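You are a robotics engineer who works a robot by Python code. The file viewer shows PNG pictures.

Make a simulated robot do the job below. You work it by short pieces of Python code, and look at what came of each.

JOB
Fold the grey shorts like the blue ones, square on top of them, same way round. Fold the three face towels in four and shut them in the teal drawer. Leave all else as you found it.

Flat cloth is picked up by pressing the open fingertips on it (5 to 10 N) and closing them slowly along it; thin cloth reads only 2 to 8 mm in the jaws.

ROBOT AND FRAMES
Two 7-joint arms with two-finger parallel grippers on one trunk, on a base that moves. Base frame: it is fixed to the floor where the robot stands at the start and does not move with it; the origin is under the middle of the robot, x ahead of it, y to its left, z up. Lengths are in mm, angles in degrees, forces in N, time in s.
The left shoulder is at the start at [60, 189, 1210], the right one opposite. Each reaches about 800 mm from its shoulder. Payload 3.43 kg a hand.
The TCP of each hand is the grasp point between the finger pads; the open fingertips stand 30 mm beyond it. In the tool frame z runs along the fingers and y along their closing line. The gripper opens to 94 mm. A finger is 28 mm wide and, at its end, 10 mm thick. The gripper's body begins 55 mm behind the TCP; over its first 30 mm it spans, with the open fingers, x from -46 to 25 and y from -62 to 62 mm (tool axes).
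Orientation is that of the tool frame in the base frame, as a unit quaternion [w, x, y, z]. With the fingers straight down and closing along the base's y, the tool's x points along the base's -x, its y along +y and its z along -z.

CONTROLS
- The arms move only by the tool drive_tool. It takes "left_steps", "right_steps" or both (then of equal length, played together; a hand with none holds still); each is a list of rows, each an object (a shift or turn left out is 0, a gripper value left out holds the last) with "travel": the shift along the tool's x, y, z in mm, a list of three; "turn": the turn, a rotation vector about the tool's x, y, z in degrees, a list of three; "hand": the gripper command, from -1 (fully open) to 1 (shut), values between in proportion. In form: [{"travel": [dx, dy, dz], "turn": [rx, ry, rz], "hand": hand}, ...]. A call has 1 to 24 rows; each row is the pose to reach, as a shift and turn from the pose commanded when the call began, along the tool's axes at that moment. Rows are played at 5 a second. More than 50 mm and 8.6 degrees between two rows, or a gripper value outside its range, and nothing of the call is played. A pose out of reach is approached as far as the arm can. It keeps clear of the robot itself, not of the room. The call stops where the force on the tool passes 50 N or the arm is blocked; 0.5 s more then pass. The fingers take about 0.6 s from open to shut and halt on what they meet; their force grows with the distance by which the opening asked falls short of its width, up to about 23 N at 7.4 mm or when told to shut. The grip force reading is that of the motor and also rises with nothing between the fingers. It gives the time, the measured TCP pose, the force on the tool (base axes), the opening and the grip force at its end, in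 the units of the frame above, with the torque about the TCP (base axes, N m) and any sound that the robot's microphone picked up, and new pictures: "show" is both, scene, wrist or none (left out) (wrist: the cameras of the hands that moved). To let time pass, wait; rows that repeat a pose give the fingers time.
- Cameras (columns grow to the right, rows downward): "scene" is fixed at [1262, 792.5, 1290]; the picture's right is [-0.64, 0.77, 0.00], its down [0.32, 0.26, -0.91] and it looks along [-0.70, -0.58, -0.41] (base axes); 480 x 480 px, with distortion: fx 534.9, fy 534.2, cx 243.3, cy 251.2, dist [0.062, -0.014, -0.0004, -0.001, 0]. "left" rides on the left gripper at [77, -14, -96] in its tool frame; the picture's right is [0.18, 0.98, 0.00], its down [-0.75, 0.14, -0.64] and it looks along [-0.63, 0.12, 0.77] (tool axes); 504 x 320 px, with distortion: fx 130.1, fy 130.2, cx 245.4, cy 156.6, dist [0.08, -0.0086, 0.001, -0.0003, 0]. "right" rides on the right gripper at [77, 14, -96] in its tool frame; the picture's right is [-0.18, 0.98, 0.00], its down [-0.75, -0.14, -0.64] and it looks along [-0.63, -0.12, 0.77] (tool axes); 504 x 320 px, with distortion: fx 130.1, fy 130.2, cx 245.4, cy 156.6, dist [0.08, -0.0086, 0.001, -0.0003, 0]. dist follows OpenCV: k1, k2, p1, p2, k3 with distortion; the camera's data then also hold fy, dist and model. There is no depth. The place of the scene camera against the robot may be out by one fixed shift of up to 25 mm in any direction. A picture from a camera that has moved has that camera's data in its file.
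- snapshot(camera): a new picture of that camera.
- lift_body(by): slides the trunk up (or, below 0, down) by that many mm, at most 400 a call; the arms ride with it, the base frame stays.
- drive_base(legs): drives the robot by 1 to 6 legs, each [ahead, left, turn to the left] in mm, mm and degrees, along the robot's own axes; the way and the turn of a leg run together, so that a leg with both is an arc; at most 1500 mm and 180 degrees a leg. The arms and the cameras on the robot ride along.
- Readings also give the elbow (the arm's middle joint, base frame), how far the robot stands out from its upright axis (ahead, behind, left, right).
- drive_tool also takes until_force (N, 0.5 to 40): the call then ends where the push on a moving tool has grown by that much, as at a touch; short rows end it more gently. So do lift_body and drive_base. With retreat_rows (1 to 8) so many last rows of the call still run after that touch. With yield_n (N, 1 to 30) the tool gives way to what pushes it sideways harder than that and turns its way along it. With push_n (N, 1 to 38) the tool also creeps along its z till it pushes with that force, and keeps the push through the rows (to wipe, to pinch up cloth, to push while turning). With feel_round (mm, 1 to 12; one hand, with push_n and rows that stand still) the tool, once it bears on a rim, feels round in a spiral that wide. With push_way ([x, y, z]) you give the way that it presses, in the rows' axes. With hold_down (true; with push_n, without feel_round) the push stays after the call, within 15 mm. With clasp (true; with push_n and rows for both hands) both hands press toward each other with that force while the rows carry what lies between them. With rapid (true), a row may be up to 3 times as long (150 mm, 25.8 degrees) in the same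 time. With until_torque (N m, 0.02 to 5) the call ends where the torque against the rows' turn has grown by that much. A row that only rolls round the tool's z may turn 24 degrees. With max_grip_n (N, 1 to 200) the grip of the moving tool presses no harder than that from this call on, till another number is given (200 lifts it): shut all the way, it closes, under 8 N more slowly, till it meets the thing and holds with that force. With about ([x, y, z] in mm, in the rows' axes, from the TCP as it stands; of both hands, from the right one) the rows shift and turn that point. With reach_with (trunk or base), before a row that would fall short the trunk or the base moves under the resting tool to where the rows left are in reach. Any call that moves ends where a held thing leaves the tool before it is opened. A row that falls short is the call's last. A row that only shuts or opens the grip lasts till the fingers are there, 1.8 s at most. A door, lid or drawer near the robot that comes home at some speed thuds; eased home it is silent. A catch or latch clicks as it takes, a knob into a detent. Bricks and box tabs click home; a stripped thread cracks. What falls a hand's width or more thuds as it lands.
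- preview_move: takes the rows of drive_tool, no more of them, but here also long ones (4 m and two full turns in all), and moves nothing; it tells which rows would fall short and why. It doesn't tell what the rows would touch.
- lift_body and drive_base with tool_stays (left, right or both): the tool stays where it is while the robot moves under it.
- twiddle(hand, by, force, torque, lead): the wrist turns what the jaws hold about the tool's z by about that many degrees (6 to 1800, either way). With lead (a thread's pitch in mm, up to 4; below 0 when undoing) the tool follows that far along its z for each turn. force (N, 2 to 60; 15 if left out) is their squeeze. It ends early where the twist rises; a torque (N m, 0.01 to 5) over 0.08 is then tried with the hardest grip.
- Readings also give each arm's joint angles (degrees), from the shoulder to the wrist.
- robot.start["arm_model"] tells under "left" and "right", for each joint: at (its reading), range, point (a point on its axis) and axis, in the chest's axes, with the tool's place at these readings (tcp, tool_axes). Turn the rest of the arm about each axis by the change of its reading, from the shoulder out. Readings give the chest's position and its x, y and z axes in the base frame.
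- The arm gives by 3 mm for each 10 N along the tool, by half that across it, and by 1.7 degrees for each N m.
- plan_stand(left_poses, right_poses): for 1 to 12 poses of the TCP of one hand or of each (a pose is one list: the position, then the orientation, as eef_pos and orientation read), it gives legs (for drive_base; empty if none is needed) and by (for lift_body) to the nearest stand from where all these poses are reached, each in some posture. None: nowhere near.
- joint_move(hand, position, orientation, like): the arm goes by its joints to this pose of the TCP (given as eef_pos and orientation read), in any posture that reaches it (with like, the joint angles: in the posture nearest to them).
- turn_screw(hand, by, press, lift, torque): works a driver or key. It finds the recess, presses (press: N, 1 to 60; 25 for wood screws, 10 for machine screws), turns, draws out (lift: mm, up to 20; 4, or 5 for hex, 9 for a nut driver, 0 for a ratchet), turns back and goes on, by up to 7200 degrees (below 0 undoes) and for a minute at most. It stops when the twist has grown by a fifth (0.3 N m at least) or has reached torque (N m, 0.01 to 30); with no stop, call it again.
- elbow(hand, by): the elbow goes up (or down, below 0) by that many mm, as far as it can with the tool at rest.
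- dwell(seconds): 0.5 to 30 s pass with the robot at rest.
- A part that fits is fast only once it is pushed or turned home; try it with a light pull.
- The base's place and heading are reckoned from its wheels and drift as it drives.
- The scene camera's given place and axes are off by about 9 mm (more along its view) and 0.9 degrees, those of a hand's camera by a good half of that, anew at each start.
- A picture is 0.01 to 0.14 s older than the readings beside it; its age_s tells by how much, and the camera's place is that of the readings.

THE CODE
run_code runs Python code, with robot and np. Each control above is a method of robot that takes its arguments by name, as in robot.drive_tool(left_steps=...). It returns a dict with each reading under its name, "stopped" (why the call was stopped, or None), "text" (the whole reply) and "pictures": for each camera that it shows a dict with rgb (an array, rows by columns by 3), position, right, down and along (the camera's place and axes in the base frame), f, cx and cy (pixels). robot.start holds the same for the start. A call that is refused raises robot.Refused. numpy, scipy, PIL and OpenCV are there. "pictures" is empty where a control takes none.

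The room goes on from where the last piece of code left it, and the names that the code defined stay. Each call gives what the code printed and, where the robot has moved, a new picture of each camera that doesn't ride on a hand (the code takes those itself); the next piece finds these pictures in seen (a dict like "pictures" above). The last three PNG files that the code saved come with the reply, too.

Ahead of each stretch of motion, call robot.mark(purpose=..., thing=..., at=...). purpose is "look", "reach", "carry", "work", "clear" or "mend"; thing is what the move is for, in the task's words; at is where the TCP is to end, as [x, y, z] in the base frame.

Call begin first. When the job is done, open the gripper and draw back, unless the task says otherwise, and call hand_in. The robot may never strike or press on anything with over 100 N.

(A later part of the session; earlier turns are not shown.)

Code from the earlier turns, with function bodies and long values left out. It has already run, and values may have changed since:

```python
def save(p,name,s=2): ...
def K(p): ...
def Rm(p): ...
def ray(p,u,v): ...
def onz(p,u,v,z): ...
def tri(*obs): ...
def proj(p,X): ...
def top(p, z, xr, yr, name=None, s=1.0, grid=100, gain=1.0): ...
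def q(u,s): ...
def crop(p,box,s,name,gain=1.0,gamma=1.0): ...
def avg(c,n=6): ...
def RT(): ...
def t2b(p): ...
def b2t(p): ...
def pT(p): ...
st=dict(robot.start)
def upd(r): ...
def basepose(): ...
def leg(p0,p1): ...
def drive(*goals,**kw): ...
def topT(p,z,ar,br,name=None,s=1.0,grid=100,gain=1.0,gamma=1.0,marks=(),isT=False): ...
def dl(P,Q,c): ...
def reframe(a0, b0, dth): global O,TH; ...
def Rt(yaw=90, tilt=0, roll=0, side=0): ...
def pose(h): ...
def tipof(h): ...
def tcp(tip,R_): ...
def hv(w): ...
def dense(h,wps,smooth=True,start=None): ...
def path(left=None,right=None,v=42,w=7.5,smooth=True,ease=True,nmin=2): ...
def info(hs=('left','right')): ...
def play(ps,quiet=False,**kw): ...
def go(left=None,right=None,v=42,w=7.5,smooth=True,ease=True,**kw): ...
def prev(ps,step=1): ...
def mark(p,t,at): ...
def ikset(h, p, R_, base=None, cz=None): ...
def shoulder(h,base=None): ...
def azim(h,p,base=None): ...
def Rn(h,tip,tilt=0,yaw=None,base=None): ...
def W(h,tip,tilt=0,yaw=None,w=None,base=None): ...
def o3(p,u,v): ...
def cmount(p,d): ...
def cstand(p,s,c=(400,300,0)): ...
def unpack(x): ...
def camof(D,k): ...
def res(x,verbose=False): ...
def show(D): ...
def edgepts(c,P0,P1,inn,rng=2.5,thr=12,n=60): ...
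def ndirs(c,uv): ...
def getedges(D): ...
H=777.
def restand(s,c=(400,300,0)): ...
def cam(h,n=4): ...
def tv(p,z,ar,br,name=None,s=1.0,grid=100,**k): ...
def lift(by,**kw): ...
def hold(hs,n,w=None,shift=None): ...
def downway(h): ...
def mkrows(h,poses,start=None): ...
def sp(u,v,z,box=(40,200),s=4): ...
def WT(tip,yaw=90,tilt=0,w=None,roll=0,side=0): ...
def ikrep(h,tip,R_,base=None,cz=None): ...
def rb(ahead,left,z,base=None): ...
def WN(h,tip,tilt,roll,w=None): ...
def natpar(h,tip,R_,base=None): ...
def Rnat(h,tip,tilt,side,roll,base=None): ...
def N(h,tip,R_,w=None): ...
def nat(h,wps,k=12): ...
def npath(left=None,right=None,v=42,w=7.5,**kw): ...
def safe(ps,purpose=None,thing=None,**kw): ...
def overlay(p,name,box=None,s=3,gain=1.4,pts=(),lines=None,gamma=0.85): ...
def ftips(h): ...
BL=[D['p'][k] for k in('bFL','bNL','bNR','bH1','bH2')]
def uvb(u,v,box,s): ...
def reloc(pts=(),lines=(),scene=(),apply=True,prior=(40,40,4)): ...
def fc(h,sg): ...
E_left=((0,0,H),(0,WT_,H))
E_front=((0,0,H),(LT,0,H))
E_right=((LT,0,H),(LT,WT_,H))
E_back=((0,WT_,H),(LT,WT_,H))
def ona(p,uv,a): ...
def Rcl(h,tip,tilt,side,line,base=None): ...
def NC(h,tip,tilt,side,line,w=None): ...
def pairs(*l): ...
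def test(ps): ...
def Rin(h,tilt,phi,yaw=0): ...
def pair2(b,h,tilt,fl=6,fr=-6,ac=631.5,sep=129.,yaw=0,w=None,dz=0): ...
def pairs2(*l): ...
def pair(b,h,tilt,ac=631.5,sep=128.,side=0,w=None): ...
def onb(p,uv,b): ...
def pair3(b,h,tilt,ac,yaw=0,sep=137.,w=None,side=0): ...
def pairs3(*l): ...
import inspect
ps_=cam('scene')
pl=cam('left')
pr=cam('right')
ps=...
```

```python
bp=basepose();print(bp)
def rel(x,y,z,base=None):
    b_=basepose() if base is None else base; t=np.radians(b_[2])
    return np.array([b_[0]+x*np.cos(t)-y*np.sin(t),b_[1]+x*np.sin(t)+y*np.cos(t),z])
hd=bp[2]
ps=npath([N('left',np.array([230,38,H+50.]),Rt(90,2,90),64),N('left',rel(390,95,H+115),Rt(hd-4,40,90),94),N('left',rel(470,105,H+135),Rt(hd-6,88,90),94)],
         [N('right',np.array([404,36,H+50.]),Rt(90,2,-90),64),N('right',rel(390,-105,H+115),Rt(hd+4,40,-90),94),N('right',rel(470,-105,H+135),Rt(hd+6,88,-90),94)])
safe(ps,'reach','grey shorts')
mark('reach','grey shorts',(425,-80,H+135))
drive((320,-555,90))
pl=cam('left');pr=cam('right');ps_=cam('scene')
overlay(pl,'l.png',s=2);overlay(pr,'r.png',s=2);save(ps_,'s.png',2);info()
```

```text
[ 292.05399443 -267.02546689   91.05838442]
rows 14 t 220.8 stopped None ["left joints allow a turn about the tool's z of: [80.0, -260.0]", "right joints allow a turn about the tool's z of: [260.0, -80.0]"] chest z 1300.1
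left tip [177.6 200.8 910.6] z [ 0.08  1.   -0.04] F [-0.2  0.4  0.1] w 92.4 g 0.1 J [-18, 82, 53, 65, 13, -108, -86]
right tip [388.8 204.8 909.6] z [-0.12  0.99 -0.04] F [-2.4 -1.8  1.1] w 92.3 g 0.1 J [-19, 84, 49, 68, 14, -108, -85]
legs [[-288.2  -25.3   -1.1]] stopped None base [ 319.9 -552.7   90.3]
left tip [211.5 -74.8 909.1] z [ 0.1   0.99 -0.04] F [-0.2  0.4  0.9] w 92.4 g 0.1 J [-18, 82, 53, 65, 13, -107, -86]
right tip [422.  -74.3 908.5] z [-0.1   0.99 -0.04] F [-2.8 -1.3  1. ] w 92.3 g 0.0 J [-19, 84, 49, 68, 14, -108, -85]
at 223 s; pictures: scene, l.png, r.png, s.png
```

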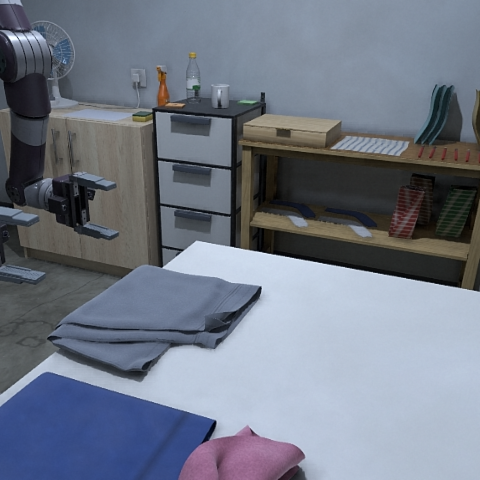

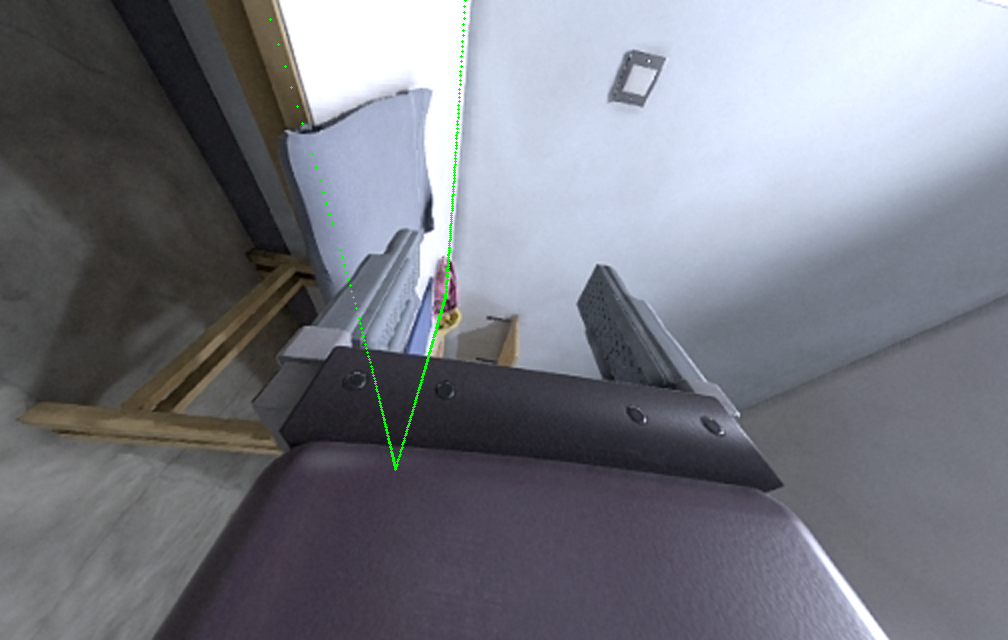

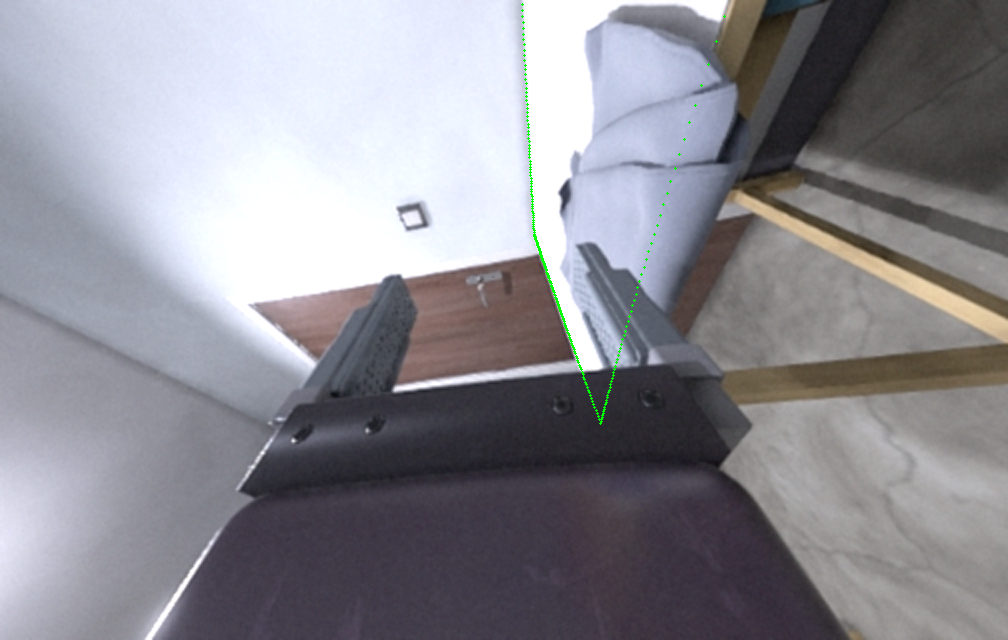

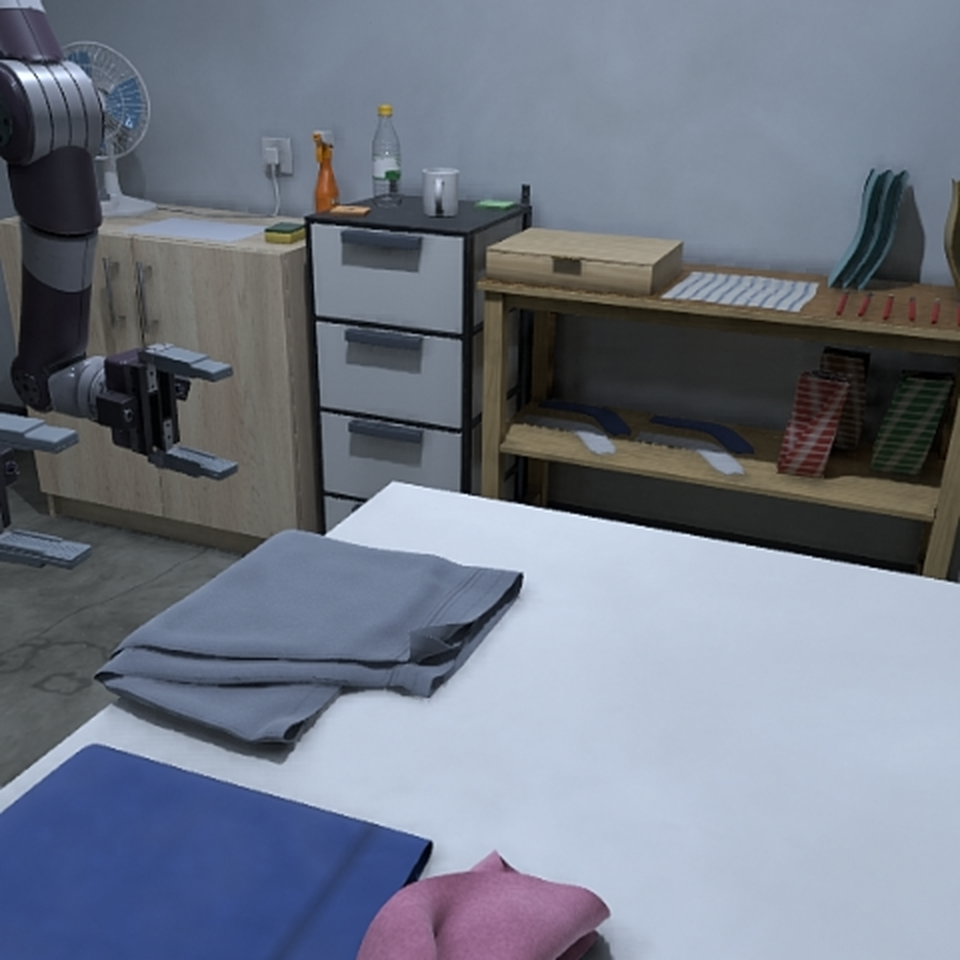

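```python
print(tri((pl,286/2,131/2),(ps_,290/2,531/2)))
print(tri((pr,740/2,162/2),(ps_,113/2,653/2)))
print(tri((pr,735/2,85/2),(ps_,97/2,675/2)))
print(tri((pl,430/2,90/2),(ps_,522/2,572/2)))
print(tri((pr,587/2,33/2),(ps_,288/2,742/2)))
crop(pr,(280,0,400,130),7,'r.png',gain=1.2);crop(pl,(125,30,235,160),7,'l.png',gain=1.2);crop(ps_,(35,255,275,385),5,'s.png',gain=1.5)
```

```text
(array([183. , -28. , 784.7]), [0.3, 0.3])
(array([440.6, -44.7, 776.6]), [3.8, 3.8])
(array([472.5, -30.9, 781.2]), [0.2, 0.2])
(array([191.8, 235.5, 800.8]), [3.2, 3.2])
(array([495.2, 164. , 790.3]), [2.5, 2.5])
at 223 s; pictures: r.png, l.png, s.png
```

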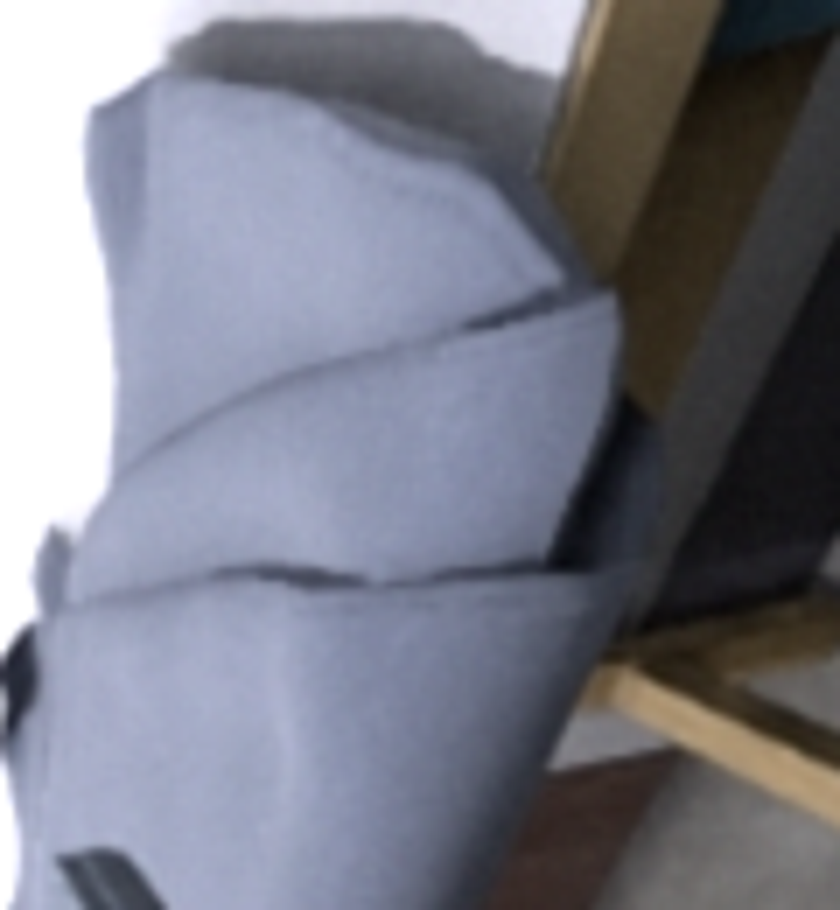

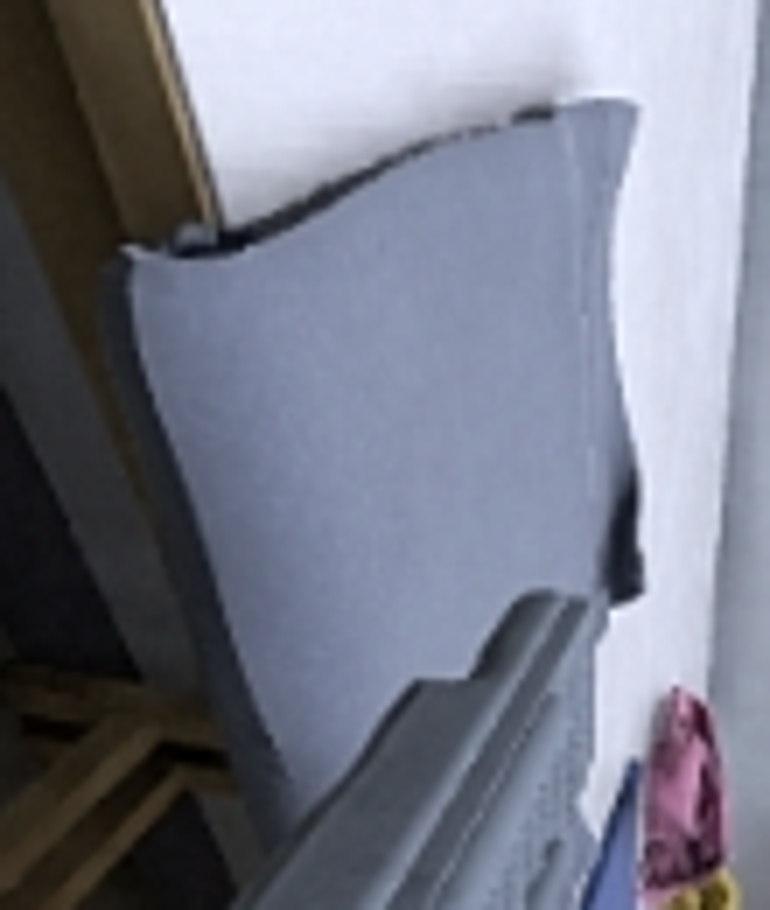

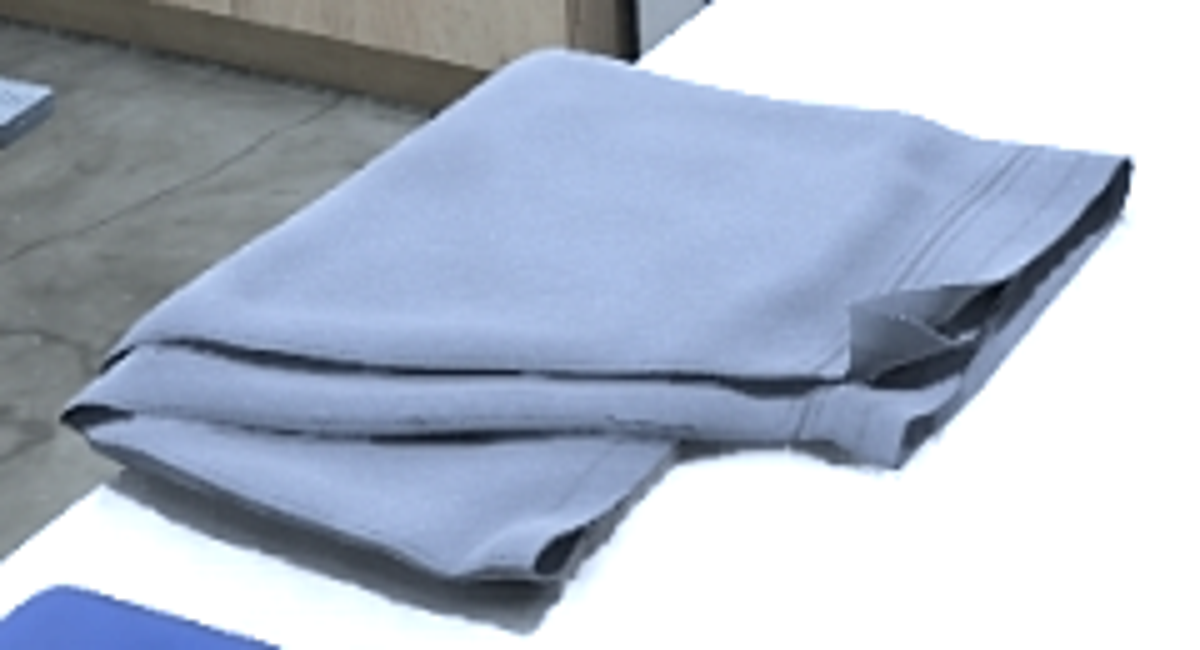

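```python
mark('reach','grey shorts',(422,-40,H))
lift(-110)
ps=path([WT((214,-62,H+4),84,90,94,90),WT((220,-12,H+2),84,90,94,90)],
        [WT((422,-62,H-3),96,90,94,-90),WT((420,-12,H-5),96,90,94,-90)],v=25)
safe(ps,until_force=8)
pl=cam('left');pr=cam('right');ps_=cam('scene')
overlay(pl,'l.png',(130,40,390,220),s=4,gain=1.2);overlay(pr,'r.png',(130,40,390,220),s=4,gain=1.2);overlay(ps_,'s.png',(0,200,280,400),s=4,gain=1.2,pts=list(ftips('left'))+list(ftips('right')))
```

```text
lift -110 None chest z 1192.6
rows 5 t 228.5 stopped None ["left joints allow a turn about the tool's z of: [80.0, -260.0]", "right joints allow a turn about the tool's z of: [260.0, -80.0]"] chest z 1192.6
left tip [220.2 -11.7 778.8] z [0.1  0.99 0.  ] F [-0.8  0.3  0.4] w 92.4 g 0.1 J [-15, 92, 42, 53, 9, -97, -89]
right tip [420.3 -13.1 771.6] z [-0.1   0.99 -0.  ] F [-2.6 -1.9  1. ] w 92.3 g 0.1 J [-15, 95, 38, 55, 9, -98, -89]
at 229 s; pictures: scene, l.png, r.png, s.png
```

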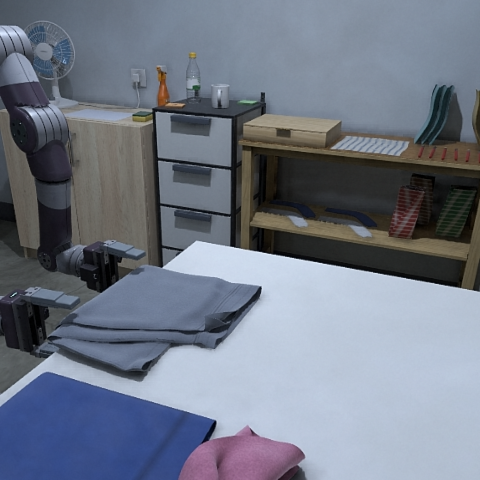

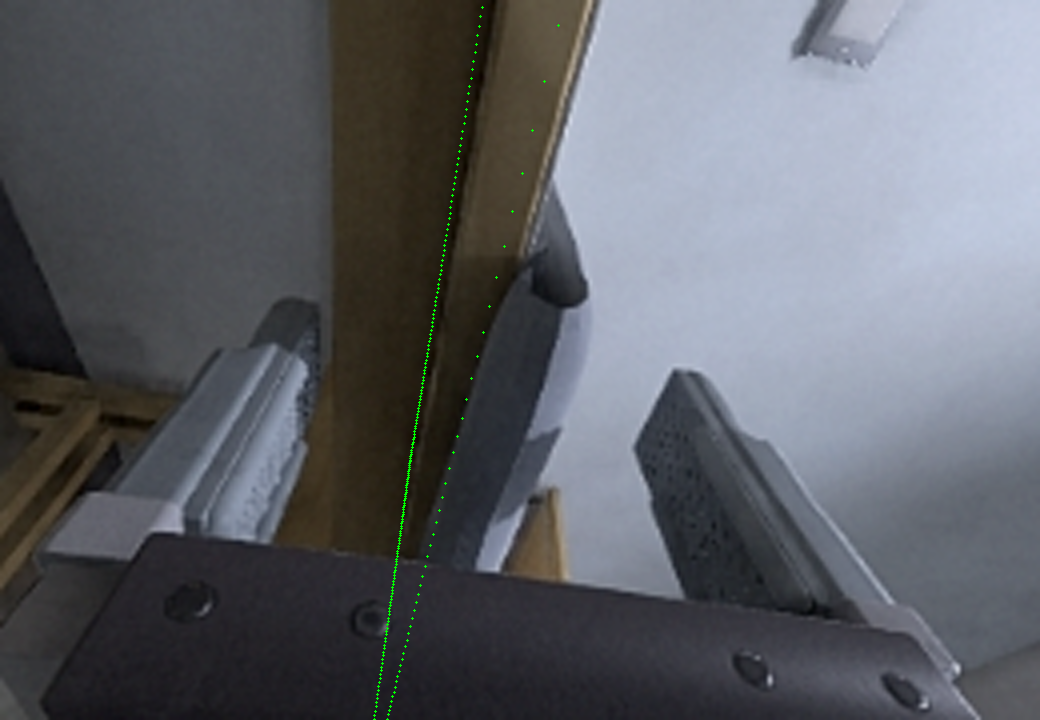

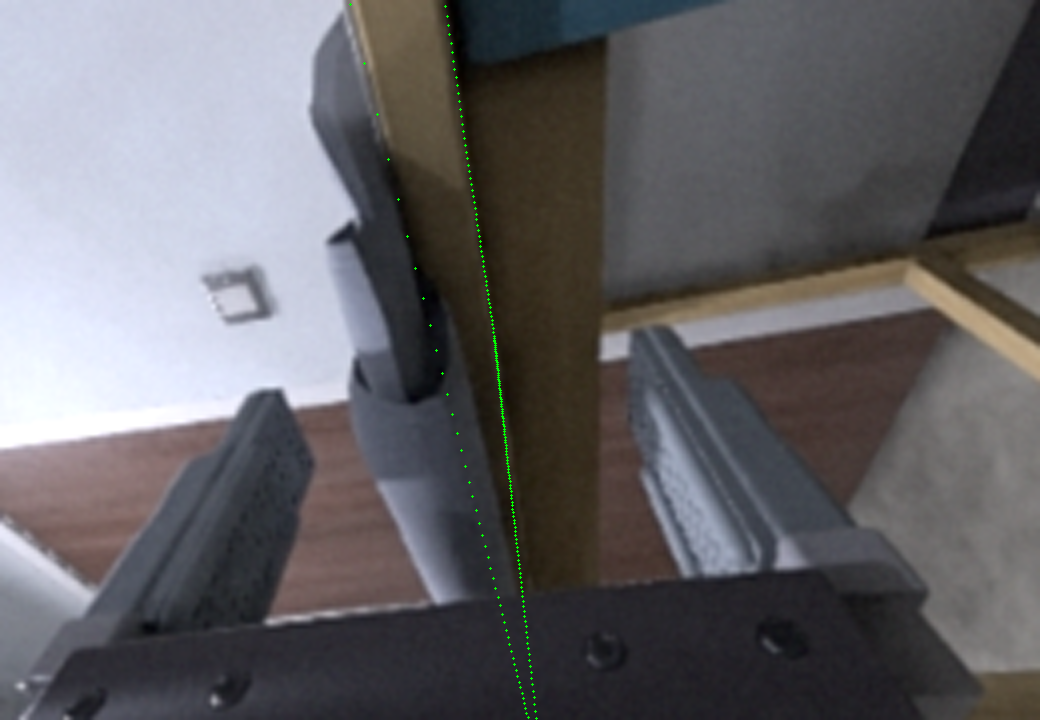

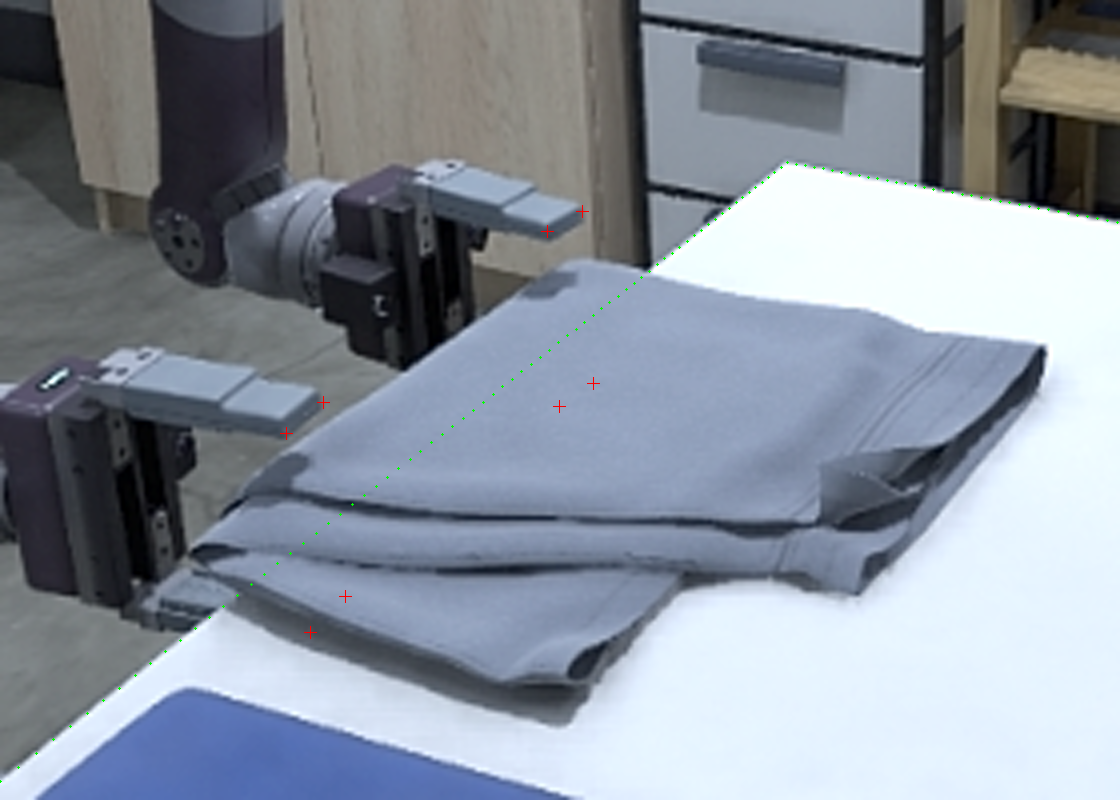

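```python
mark('work','grey shorts',(420,-36,H+12))
L=[WT((221,-7,H+3),84,90,80,90),WT((221,-6,H+8),84,90,55,90),WT((221,-6,H+14),84,90,34,90),WT((221,-5,H+20),84,90,20,90),WT((221,-3,H+24),84,90,10,90),WT((221,-3,H+24),84,90,0,90),WT((221,-3,H+24),84,90,0,90)]
R=[WT((420,-8,H-4),96,90,80,-90),WT((420,-7,H+1),96,90,55,-90),WT((420,-7,H+7),96,90,34,-90),WT((420,-6,H+13),96,90,20,-90),WT((420,-4,H+17),96,90,10,-90),WT((420,-4,H+17),96,90,0,-90),WT((420,-4,H+17),96,90,0,-90)]
ps={'left':[(p,R_,hv(w)) for p,R_,w in L],'right':[(p,R_,hv(w)) for p,R_,w in R]}
play(ps)
pl=cam('left');pr=cam('right');ps_=cam('scene')
overlay(pl,'l.png',(130,40,390,220),s=4,gain=1.2);overlay(pr,'r.png',(130,40,390,220),s=4,gain=1.2);overlay(ps_,'s.png',(0,200,280,400),s=4,gain=1.2)
```

```text
rows 7 t 231.0 stopped None ["left joints allow a turn about the tool's z of: [80.0, -260.0]", "right joints allow a turn about the tool's z of: [260.0, -80.0]"] chest z 1192.6
left tip [221.4  -3.1 800.8] z [0.11 0.99 0.  ] F [0.1 0.2 0.3] w 11.0 g 21.4 J [-15, 86, 44, 57, 8, -97, -89]
right tip [420.4  -3.1 793.8] z [-0.1   0.99 -0.  ] F [-2.9 -1.7  0.7] w 13.2 g 21.2 J [-14, 90, 39, 59, 9, -98, -88]
at 231 s; pictures: scene, l.png, r.png, s.png
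```

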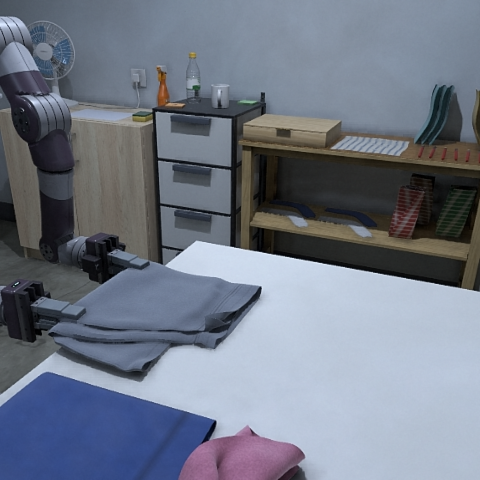

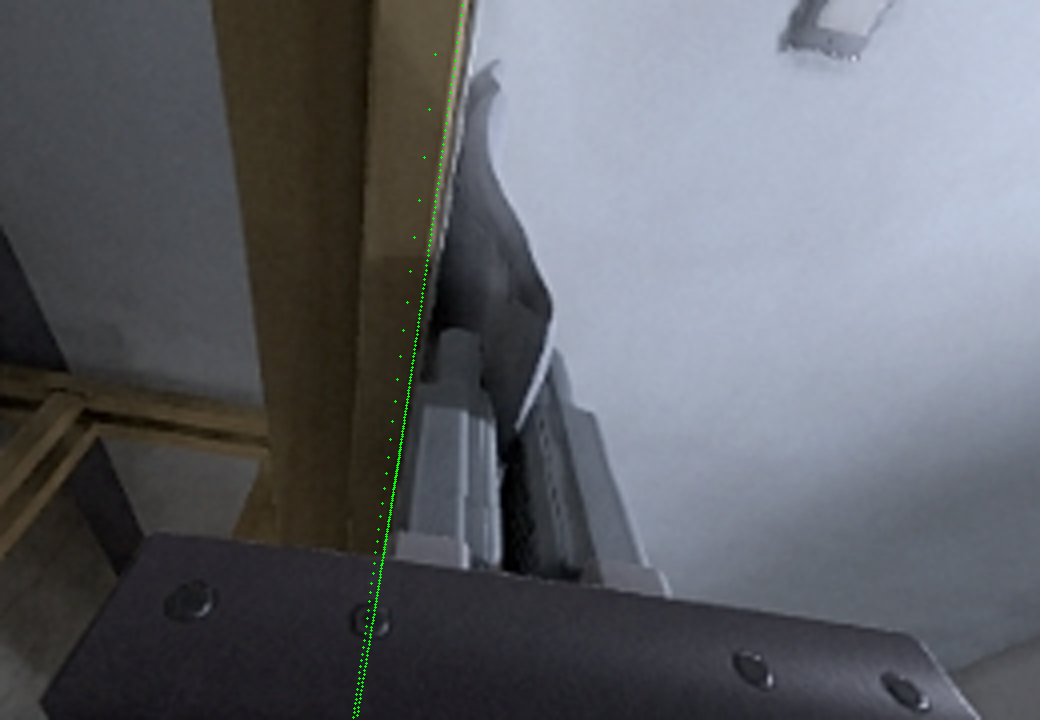

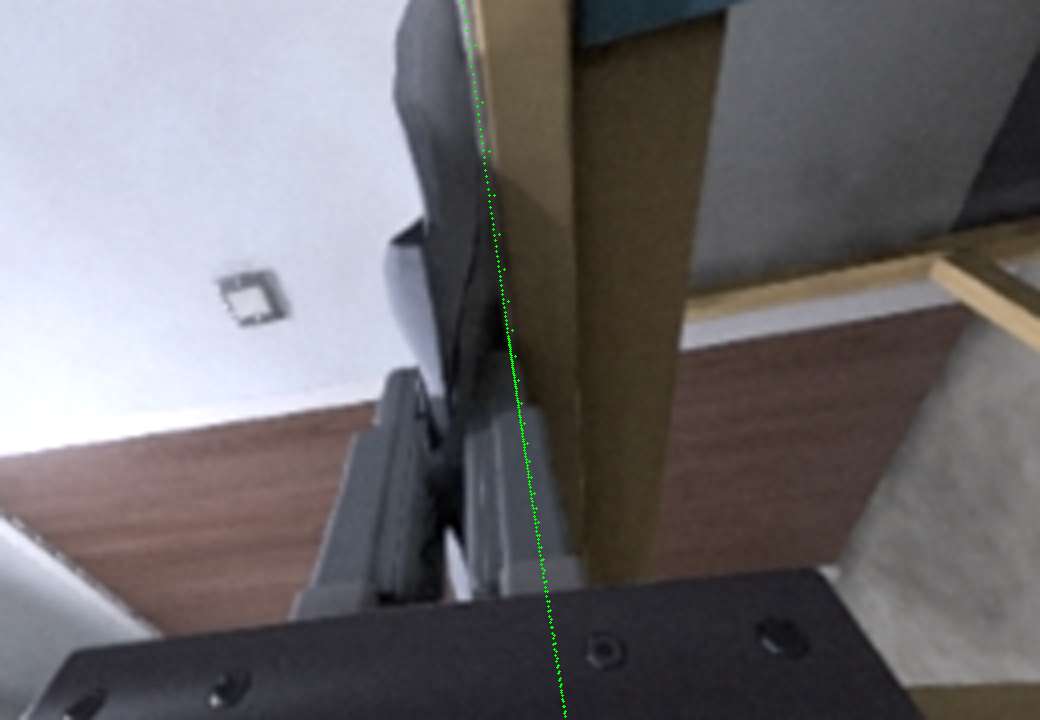

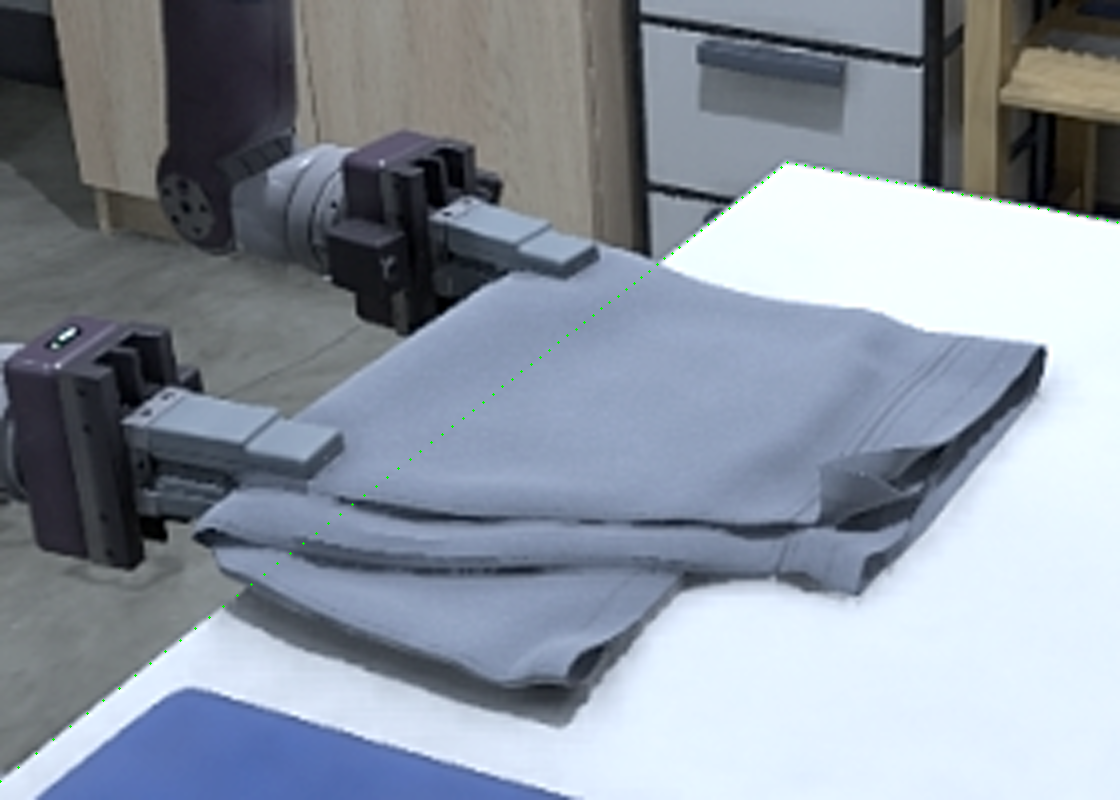

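```python
def pk(b,h,tilt,da=0,w=0,db=0):
    return WT((221.4+da,b+db,H+h+7),84,tilt,w,90),WT((420.4+da,b,H+h),96,tilt,w,-90)
def pks(*l):
    x=[pk(*a) for a in l]; return [a[0] for a in x],[a[1] for a in x]
print(ikrep('left',np.array([221,200,H+310]),Rt(84,66,90)))
ps=path(*pks((10,85,88),(60,175,80),(140,260,72),(200,315,66)),v=30)
safe(ps,'carry','grey shorts')
pl=cam('left');pr=cam('right');ps_=cam('scene')
overlay(pl,'l.png',s=2,gain=1.2);overlay(pr,'r.png',s=2,gain=1.2);save(ps_,'s.png',2)
```

```text
j1 -8 j2 30..66 j5 -12..-5 j6 -23..-9 j7 94..101
rows 14 t 234.9 stopped None ["left joints allow a turn about the tool's z of: [70.0, -270.0]", "right joints allow a turn about the tool's z of: [260.0, -70.0]"] chest z 1192.4
left tip [ 222.4  199.9 1098.2] z [ 0.09  0.91 -0.41] F [ 0.4  0.2 -0.8] w 10.6 g 20.9 J [-8, 41, 20, 74, 6, -20, -95]
right tip [ 418.6  199.6 1092.7] z [-0.1   0.91 -0.4 ] F [-3.2 -1.1 -0.3] w 12.9 g 20.9 J [-8, 42, 17, 76, 5, -22, -94]
at 236 s; pictures: scene, l.png, r.png, s.png
```

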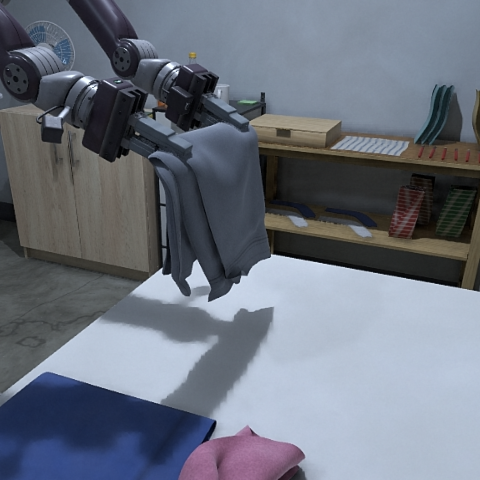

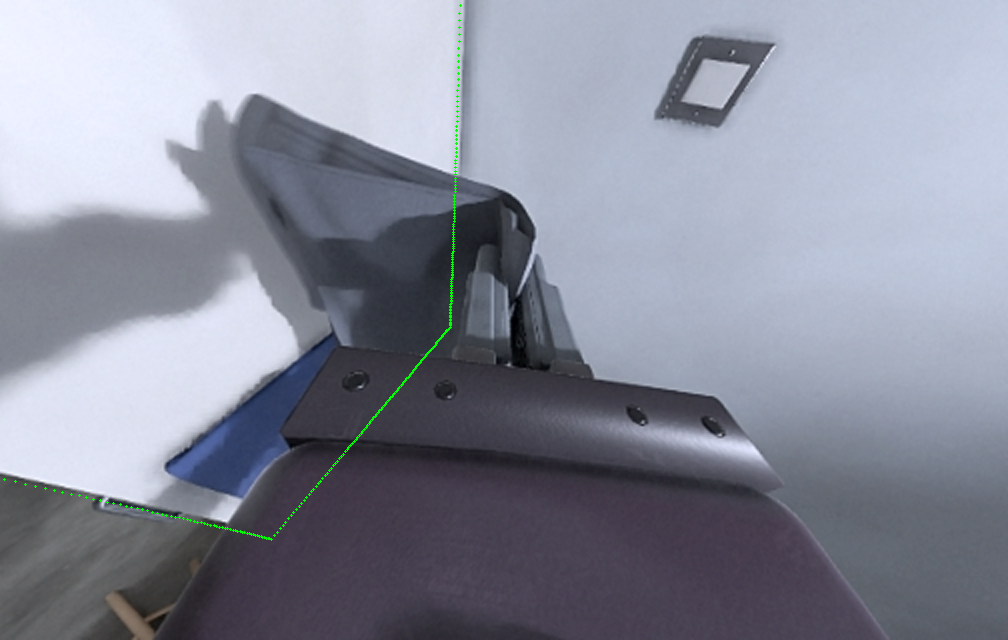

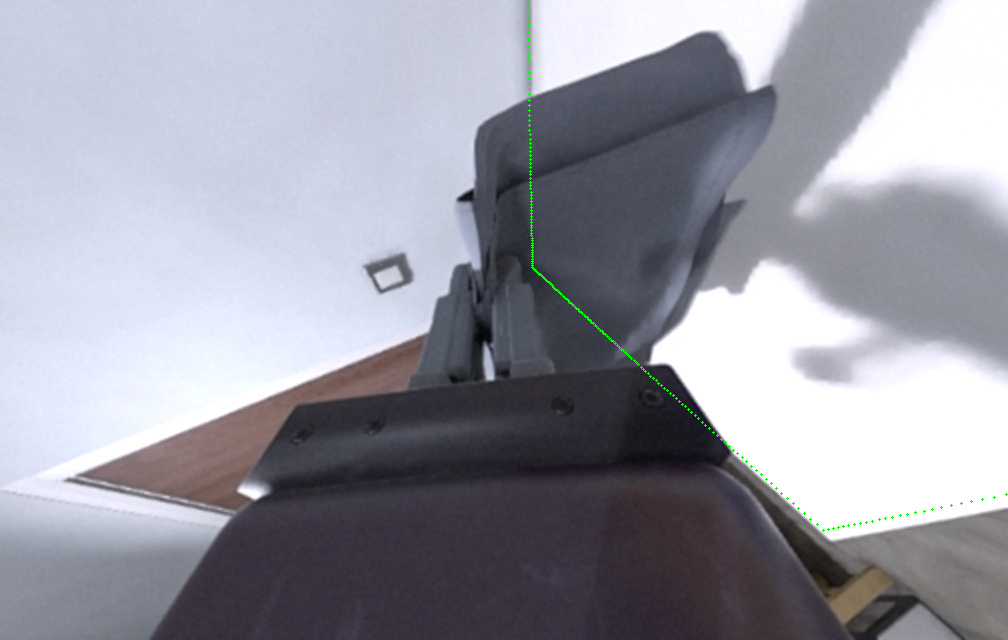

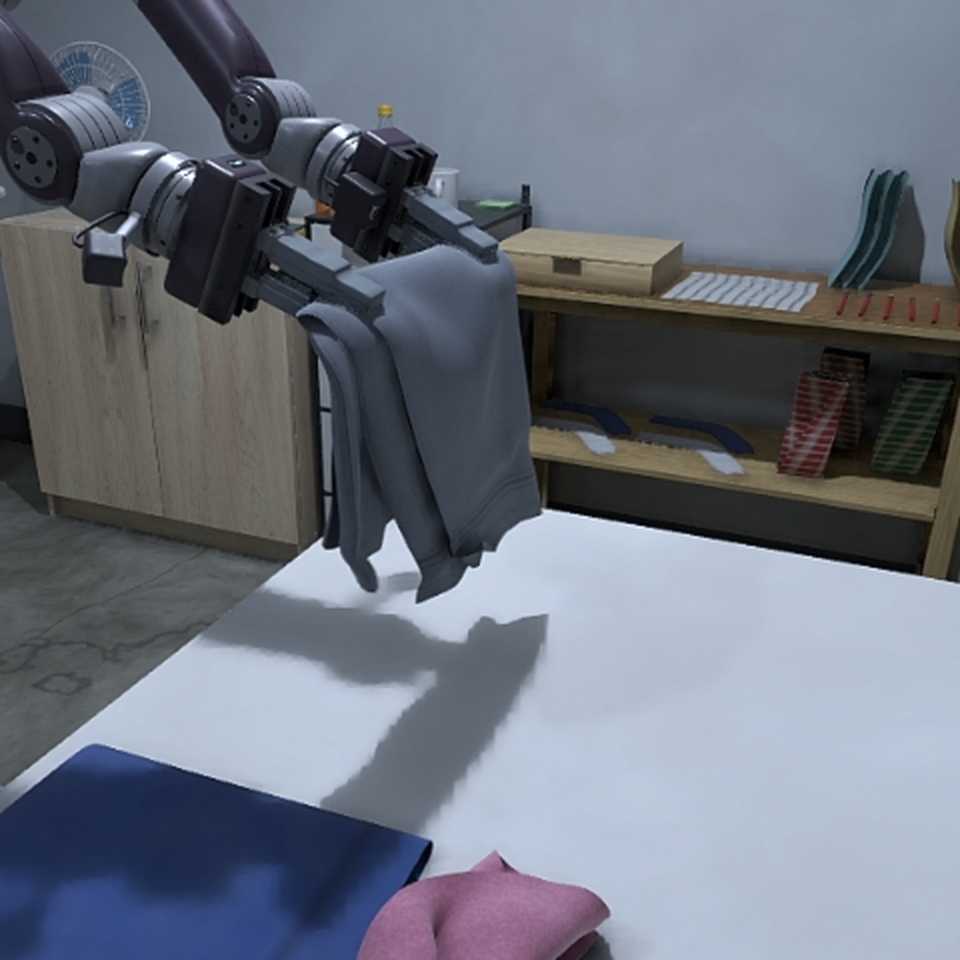

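```python
print(tri((pl,250/2,96/2),(ps_,541/2,514/2)))
print(tri((pr,745/2,201/2),(ps_,418/2,602/2)))
print(tri((pr,712/2,33/2),(ps_,372/2,590/2)))
print(tri((pr,774/2,87/2),(ps_,330/2,549/2)))
print(np.round(BL,1))
print(onz(ps_,97/2,745/2,791),onz(ps_,432/2,841/2,791))
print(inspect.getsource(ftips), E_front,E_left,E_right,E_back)
```

```text
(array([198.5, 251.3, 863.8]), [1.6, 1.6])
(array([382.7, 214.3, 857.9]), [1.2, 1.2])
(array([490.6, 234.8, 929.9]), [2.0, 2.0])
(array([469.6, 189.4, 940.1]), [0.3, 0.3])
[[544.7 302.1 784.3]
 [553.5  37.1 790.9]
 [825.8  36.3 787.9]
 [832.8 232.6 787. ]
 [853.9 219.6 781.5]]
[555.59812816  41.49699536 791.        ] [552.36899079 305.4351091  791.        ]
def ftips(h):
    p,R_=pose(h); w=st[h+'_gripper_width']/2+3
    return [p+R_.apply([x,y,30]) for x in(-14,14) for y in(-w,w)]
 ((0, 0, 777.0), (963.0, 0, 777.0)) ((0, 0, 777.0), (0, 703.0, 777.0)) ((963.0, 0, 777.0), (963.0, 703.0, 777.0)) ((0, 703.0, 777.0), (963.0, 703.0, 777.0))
at 236 s; pictures: none, as the robot has not moved
```

```python
mark('carry','grey shorts',(785,175,H+328))
drive((684,-553,90.3))
pl=cam('left');pr=cam('right');ps_=cam('scene')
overlay(pl,'l.png',s=2,gain=1.1,pts=BL);overlay(pr,'r.png',s=2,gain=1.1,pts=BL);overlay(ps_,'s.png',s=2,gain=1.2,pts=list(BL)+ftips('left'));info()
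```

```text
legs [[  -2.1 -364.1    0. ]] stopped None base [ 689.  -549.8   90.3]
left tip [ 593.   196.6 1098.2] z [ 0.1   0.91 -0.41] F [ 0.1  0.1 -0.6] w 10.6 g 20.7 J [-8, 41, 20, 74, 6, -20, -95]
right tip [ 789.1  196.  1092.4] z [-0.1   0.91 -0.4 ] F [-2.8 -1.3  0.1] w 12.9 g 20.2 J [-8, 42, 17, 76, 5, -22, -94]
at 240 s; pictures: scene, l.png, r.png, s.png
```

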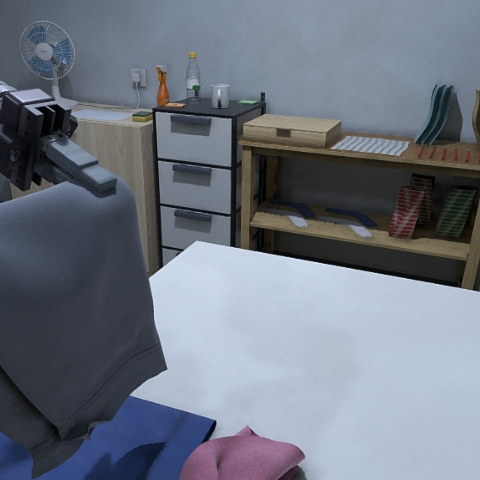

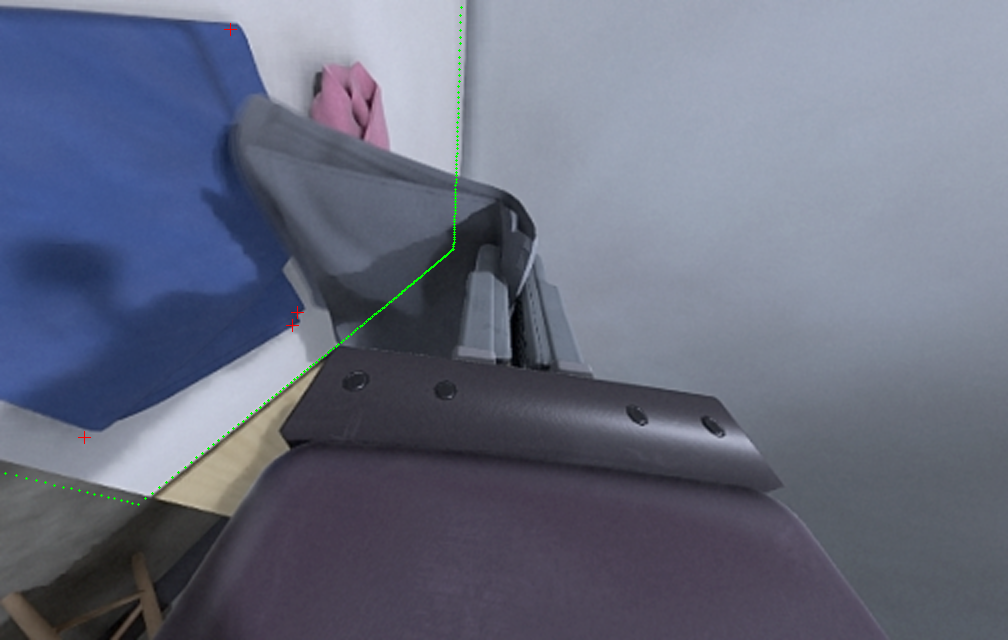

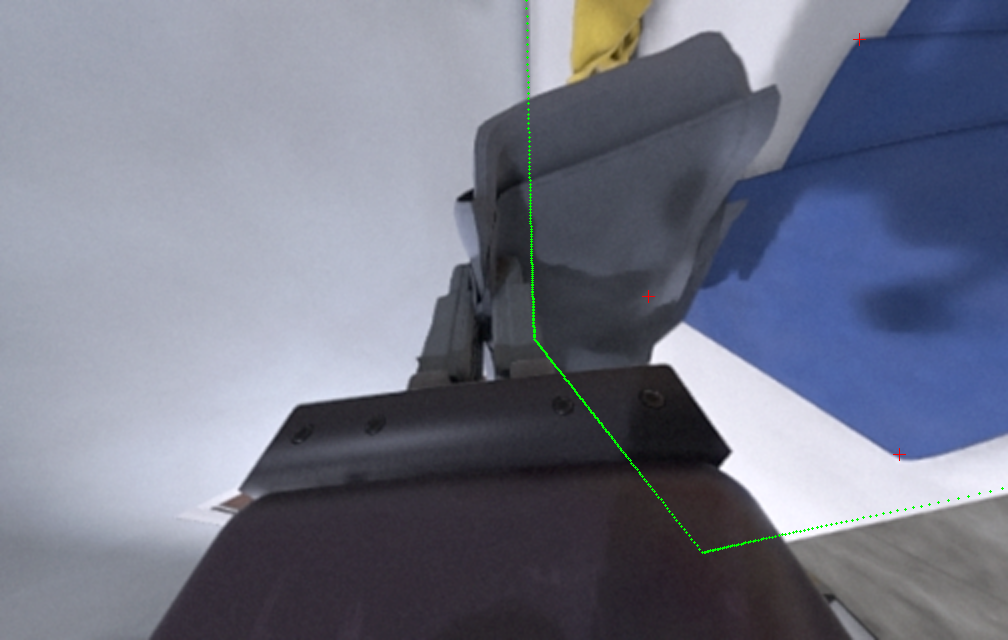

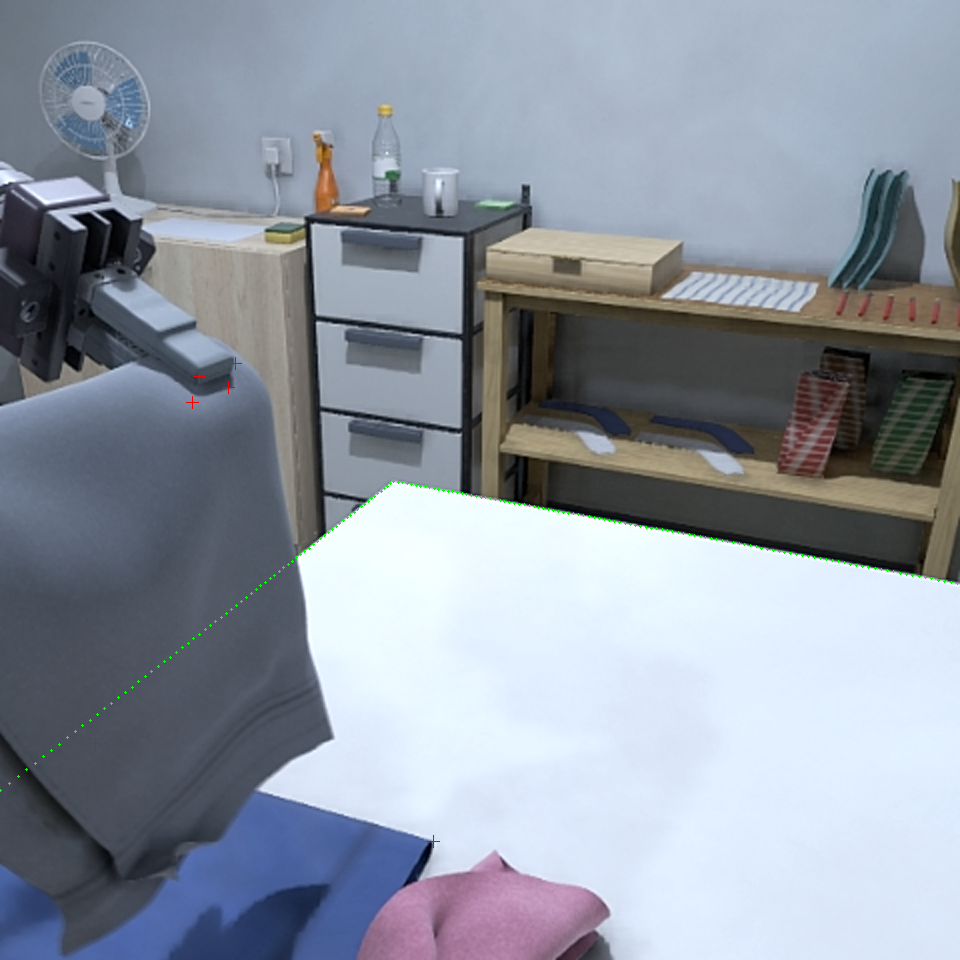

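```python
tv(pl,H+10,(480,800),(200,560),'l.png',s=2.5,grid=50,gain=1.2)
tv(ps_,H+30,(400,800),(200,560),'s.png',s=2.5,grid=50,gain=1.2)
print(tri((pl,357/2,62/2),(ps_,497/2,853/2)),tri((pl,357/2,62/2),(ps_,608/2,912/2)),tri((pl,325/2,66/2),(ps_,497/2,853/2)))
crop(pl,(130,0,230,100),9,'r.png',gain=1.2)
```

```text
(array([564.4, 370.6, 830.5]), [19.2, 19.2]) (array([561.2, 428.3, 790.4]), [3.2, 3.2]) (array([562.8, 358.7, 812.7]), [5.1, 5.1])
at 240 s; pictures: l.png, s.png, r.png
```

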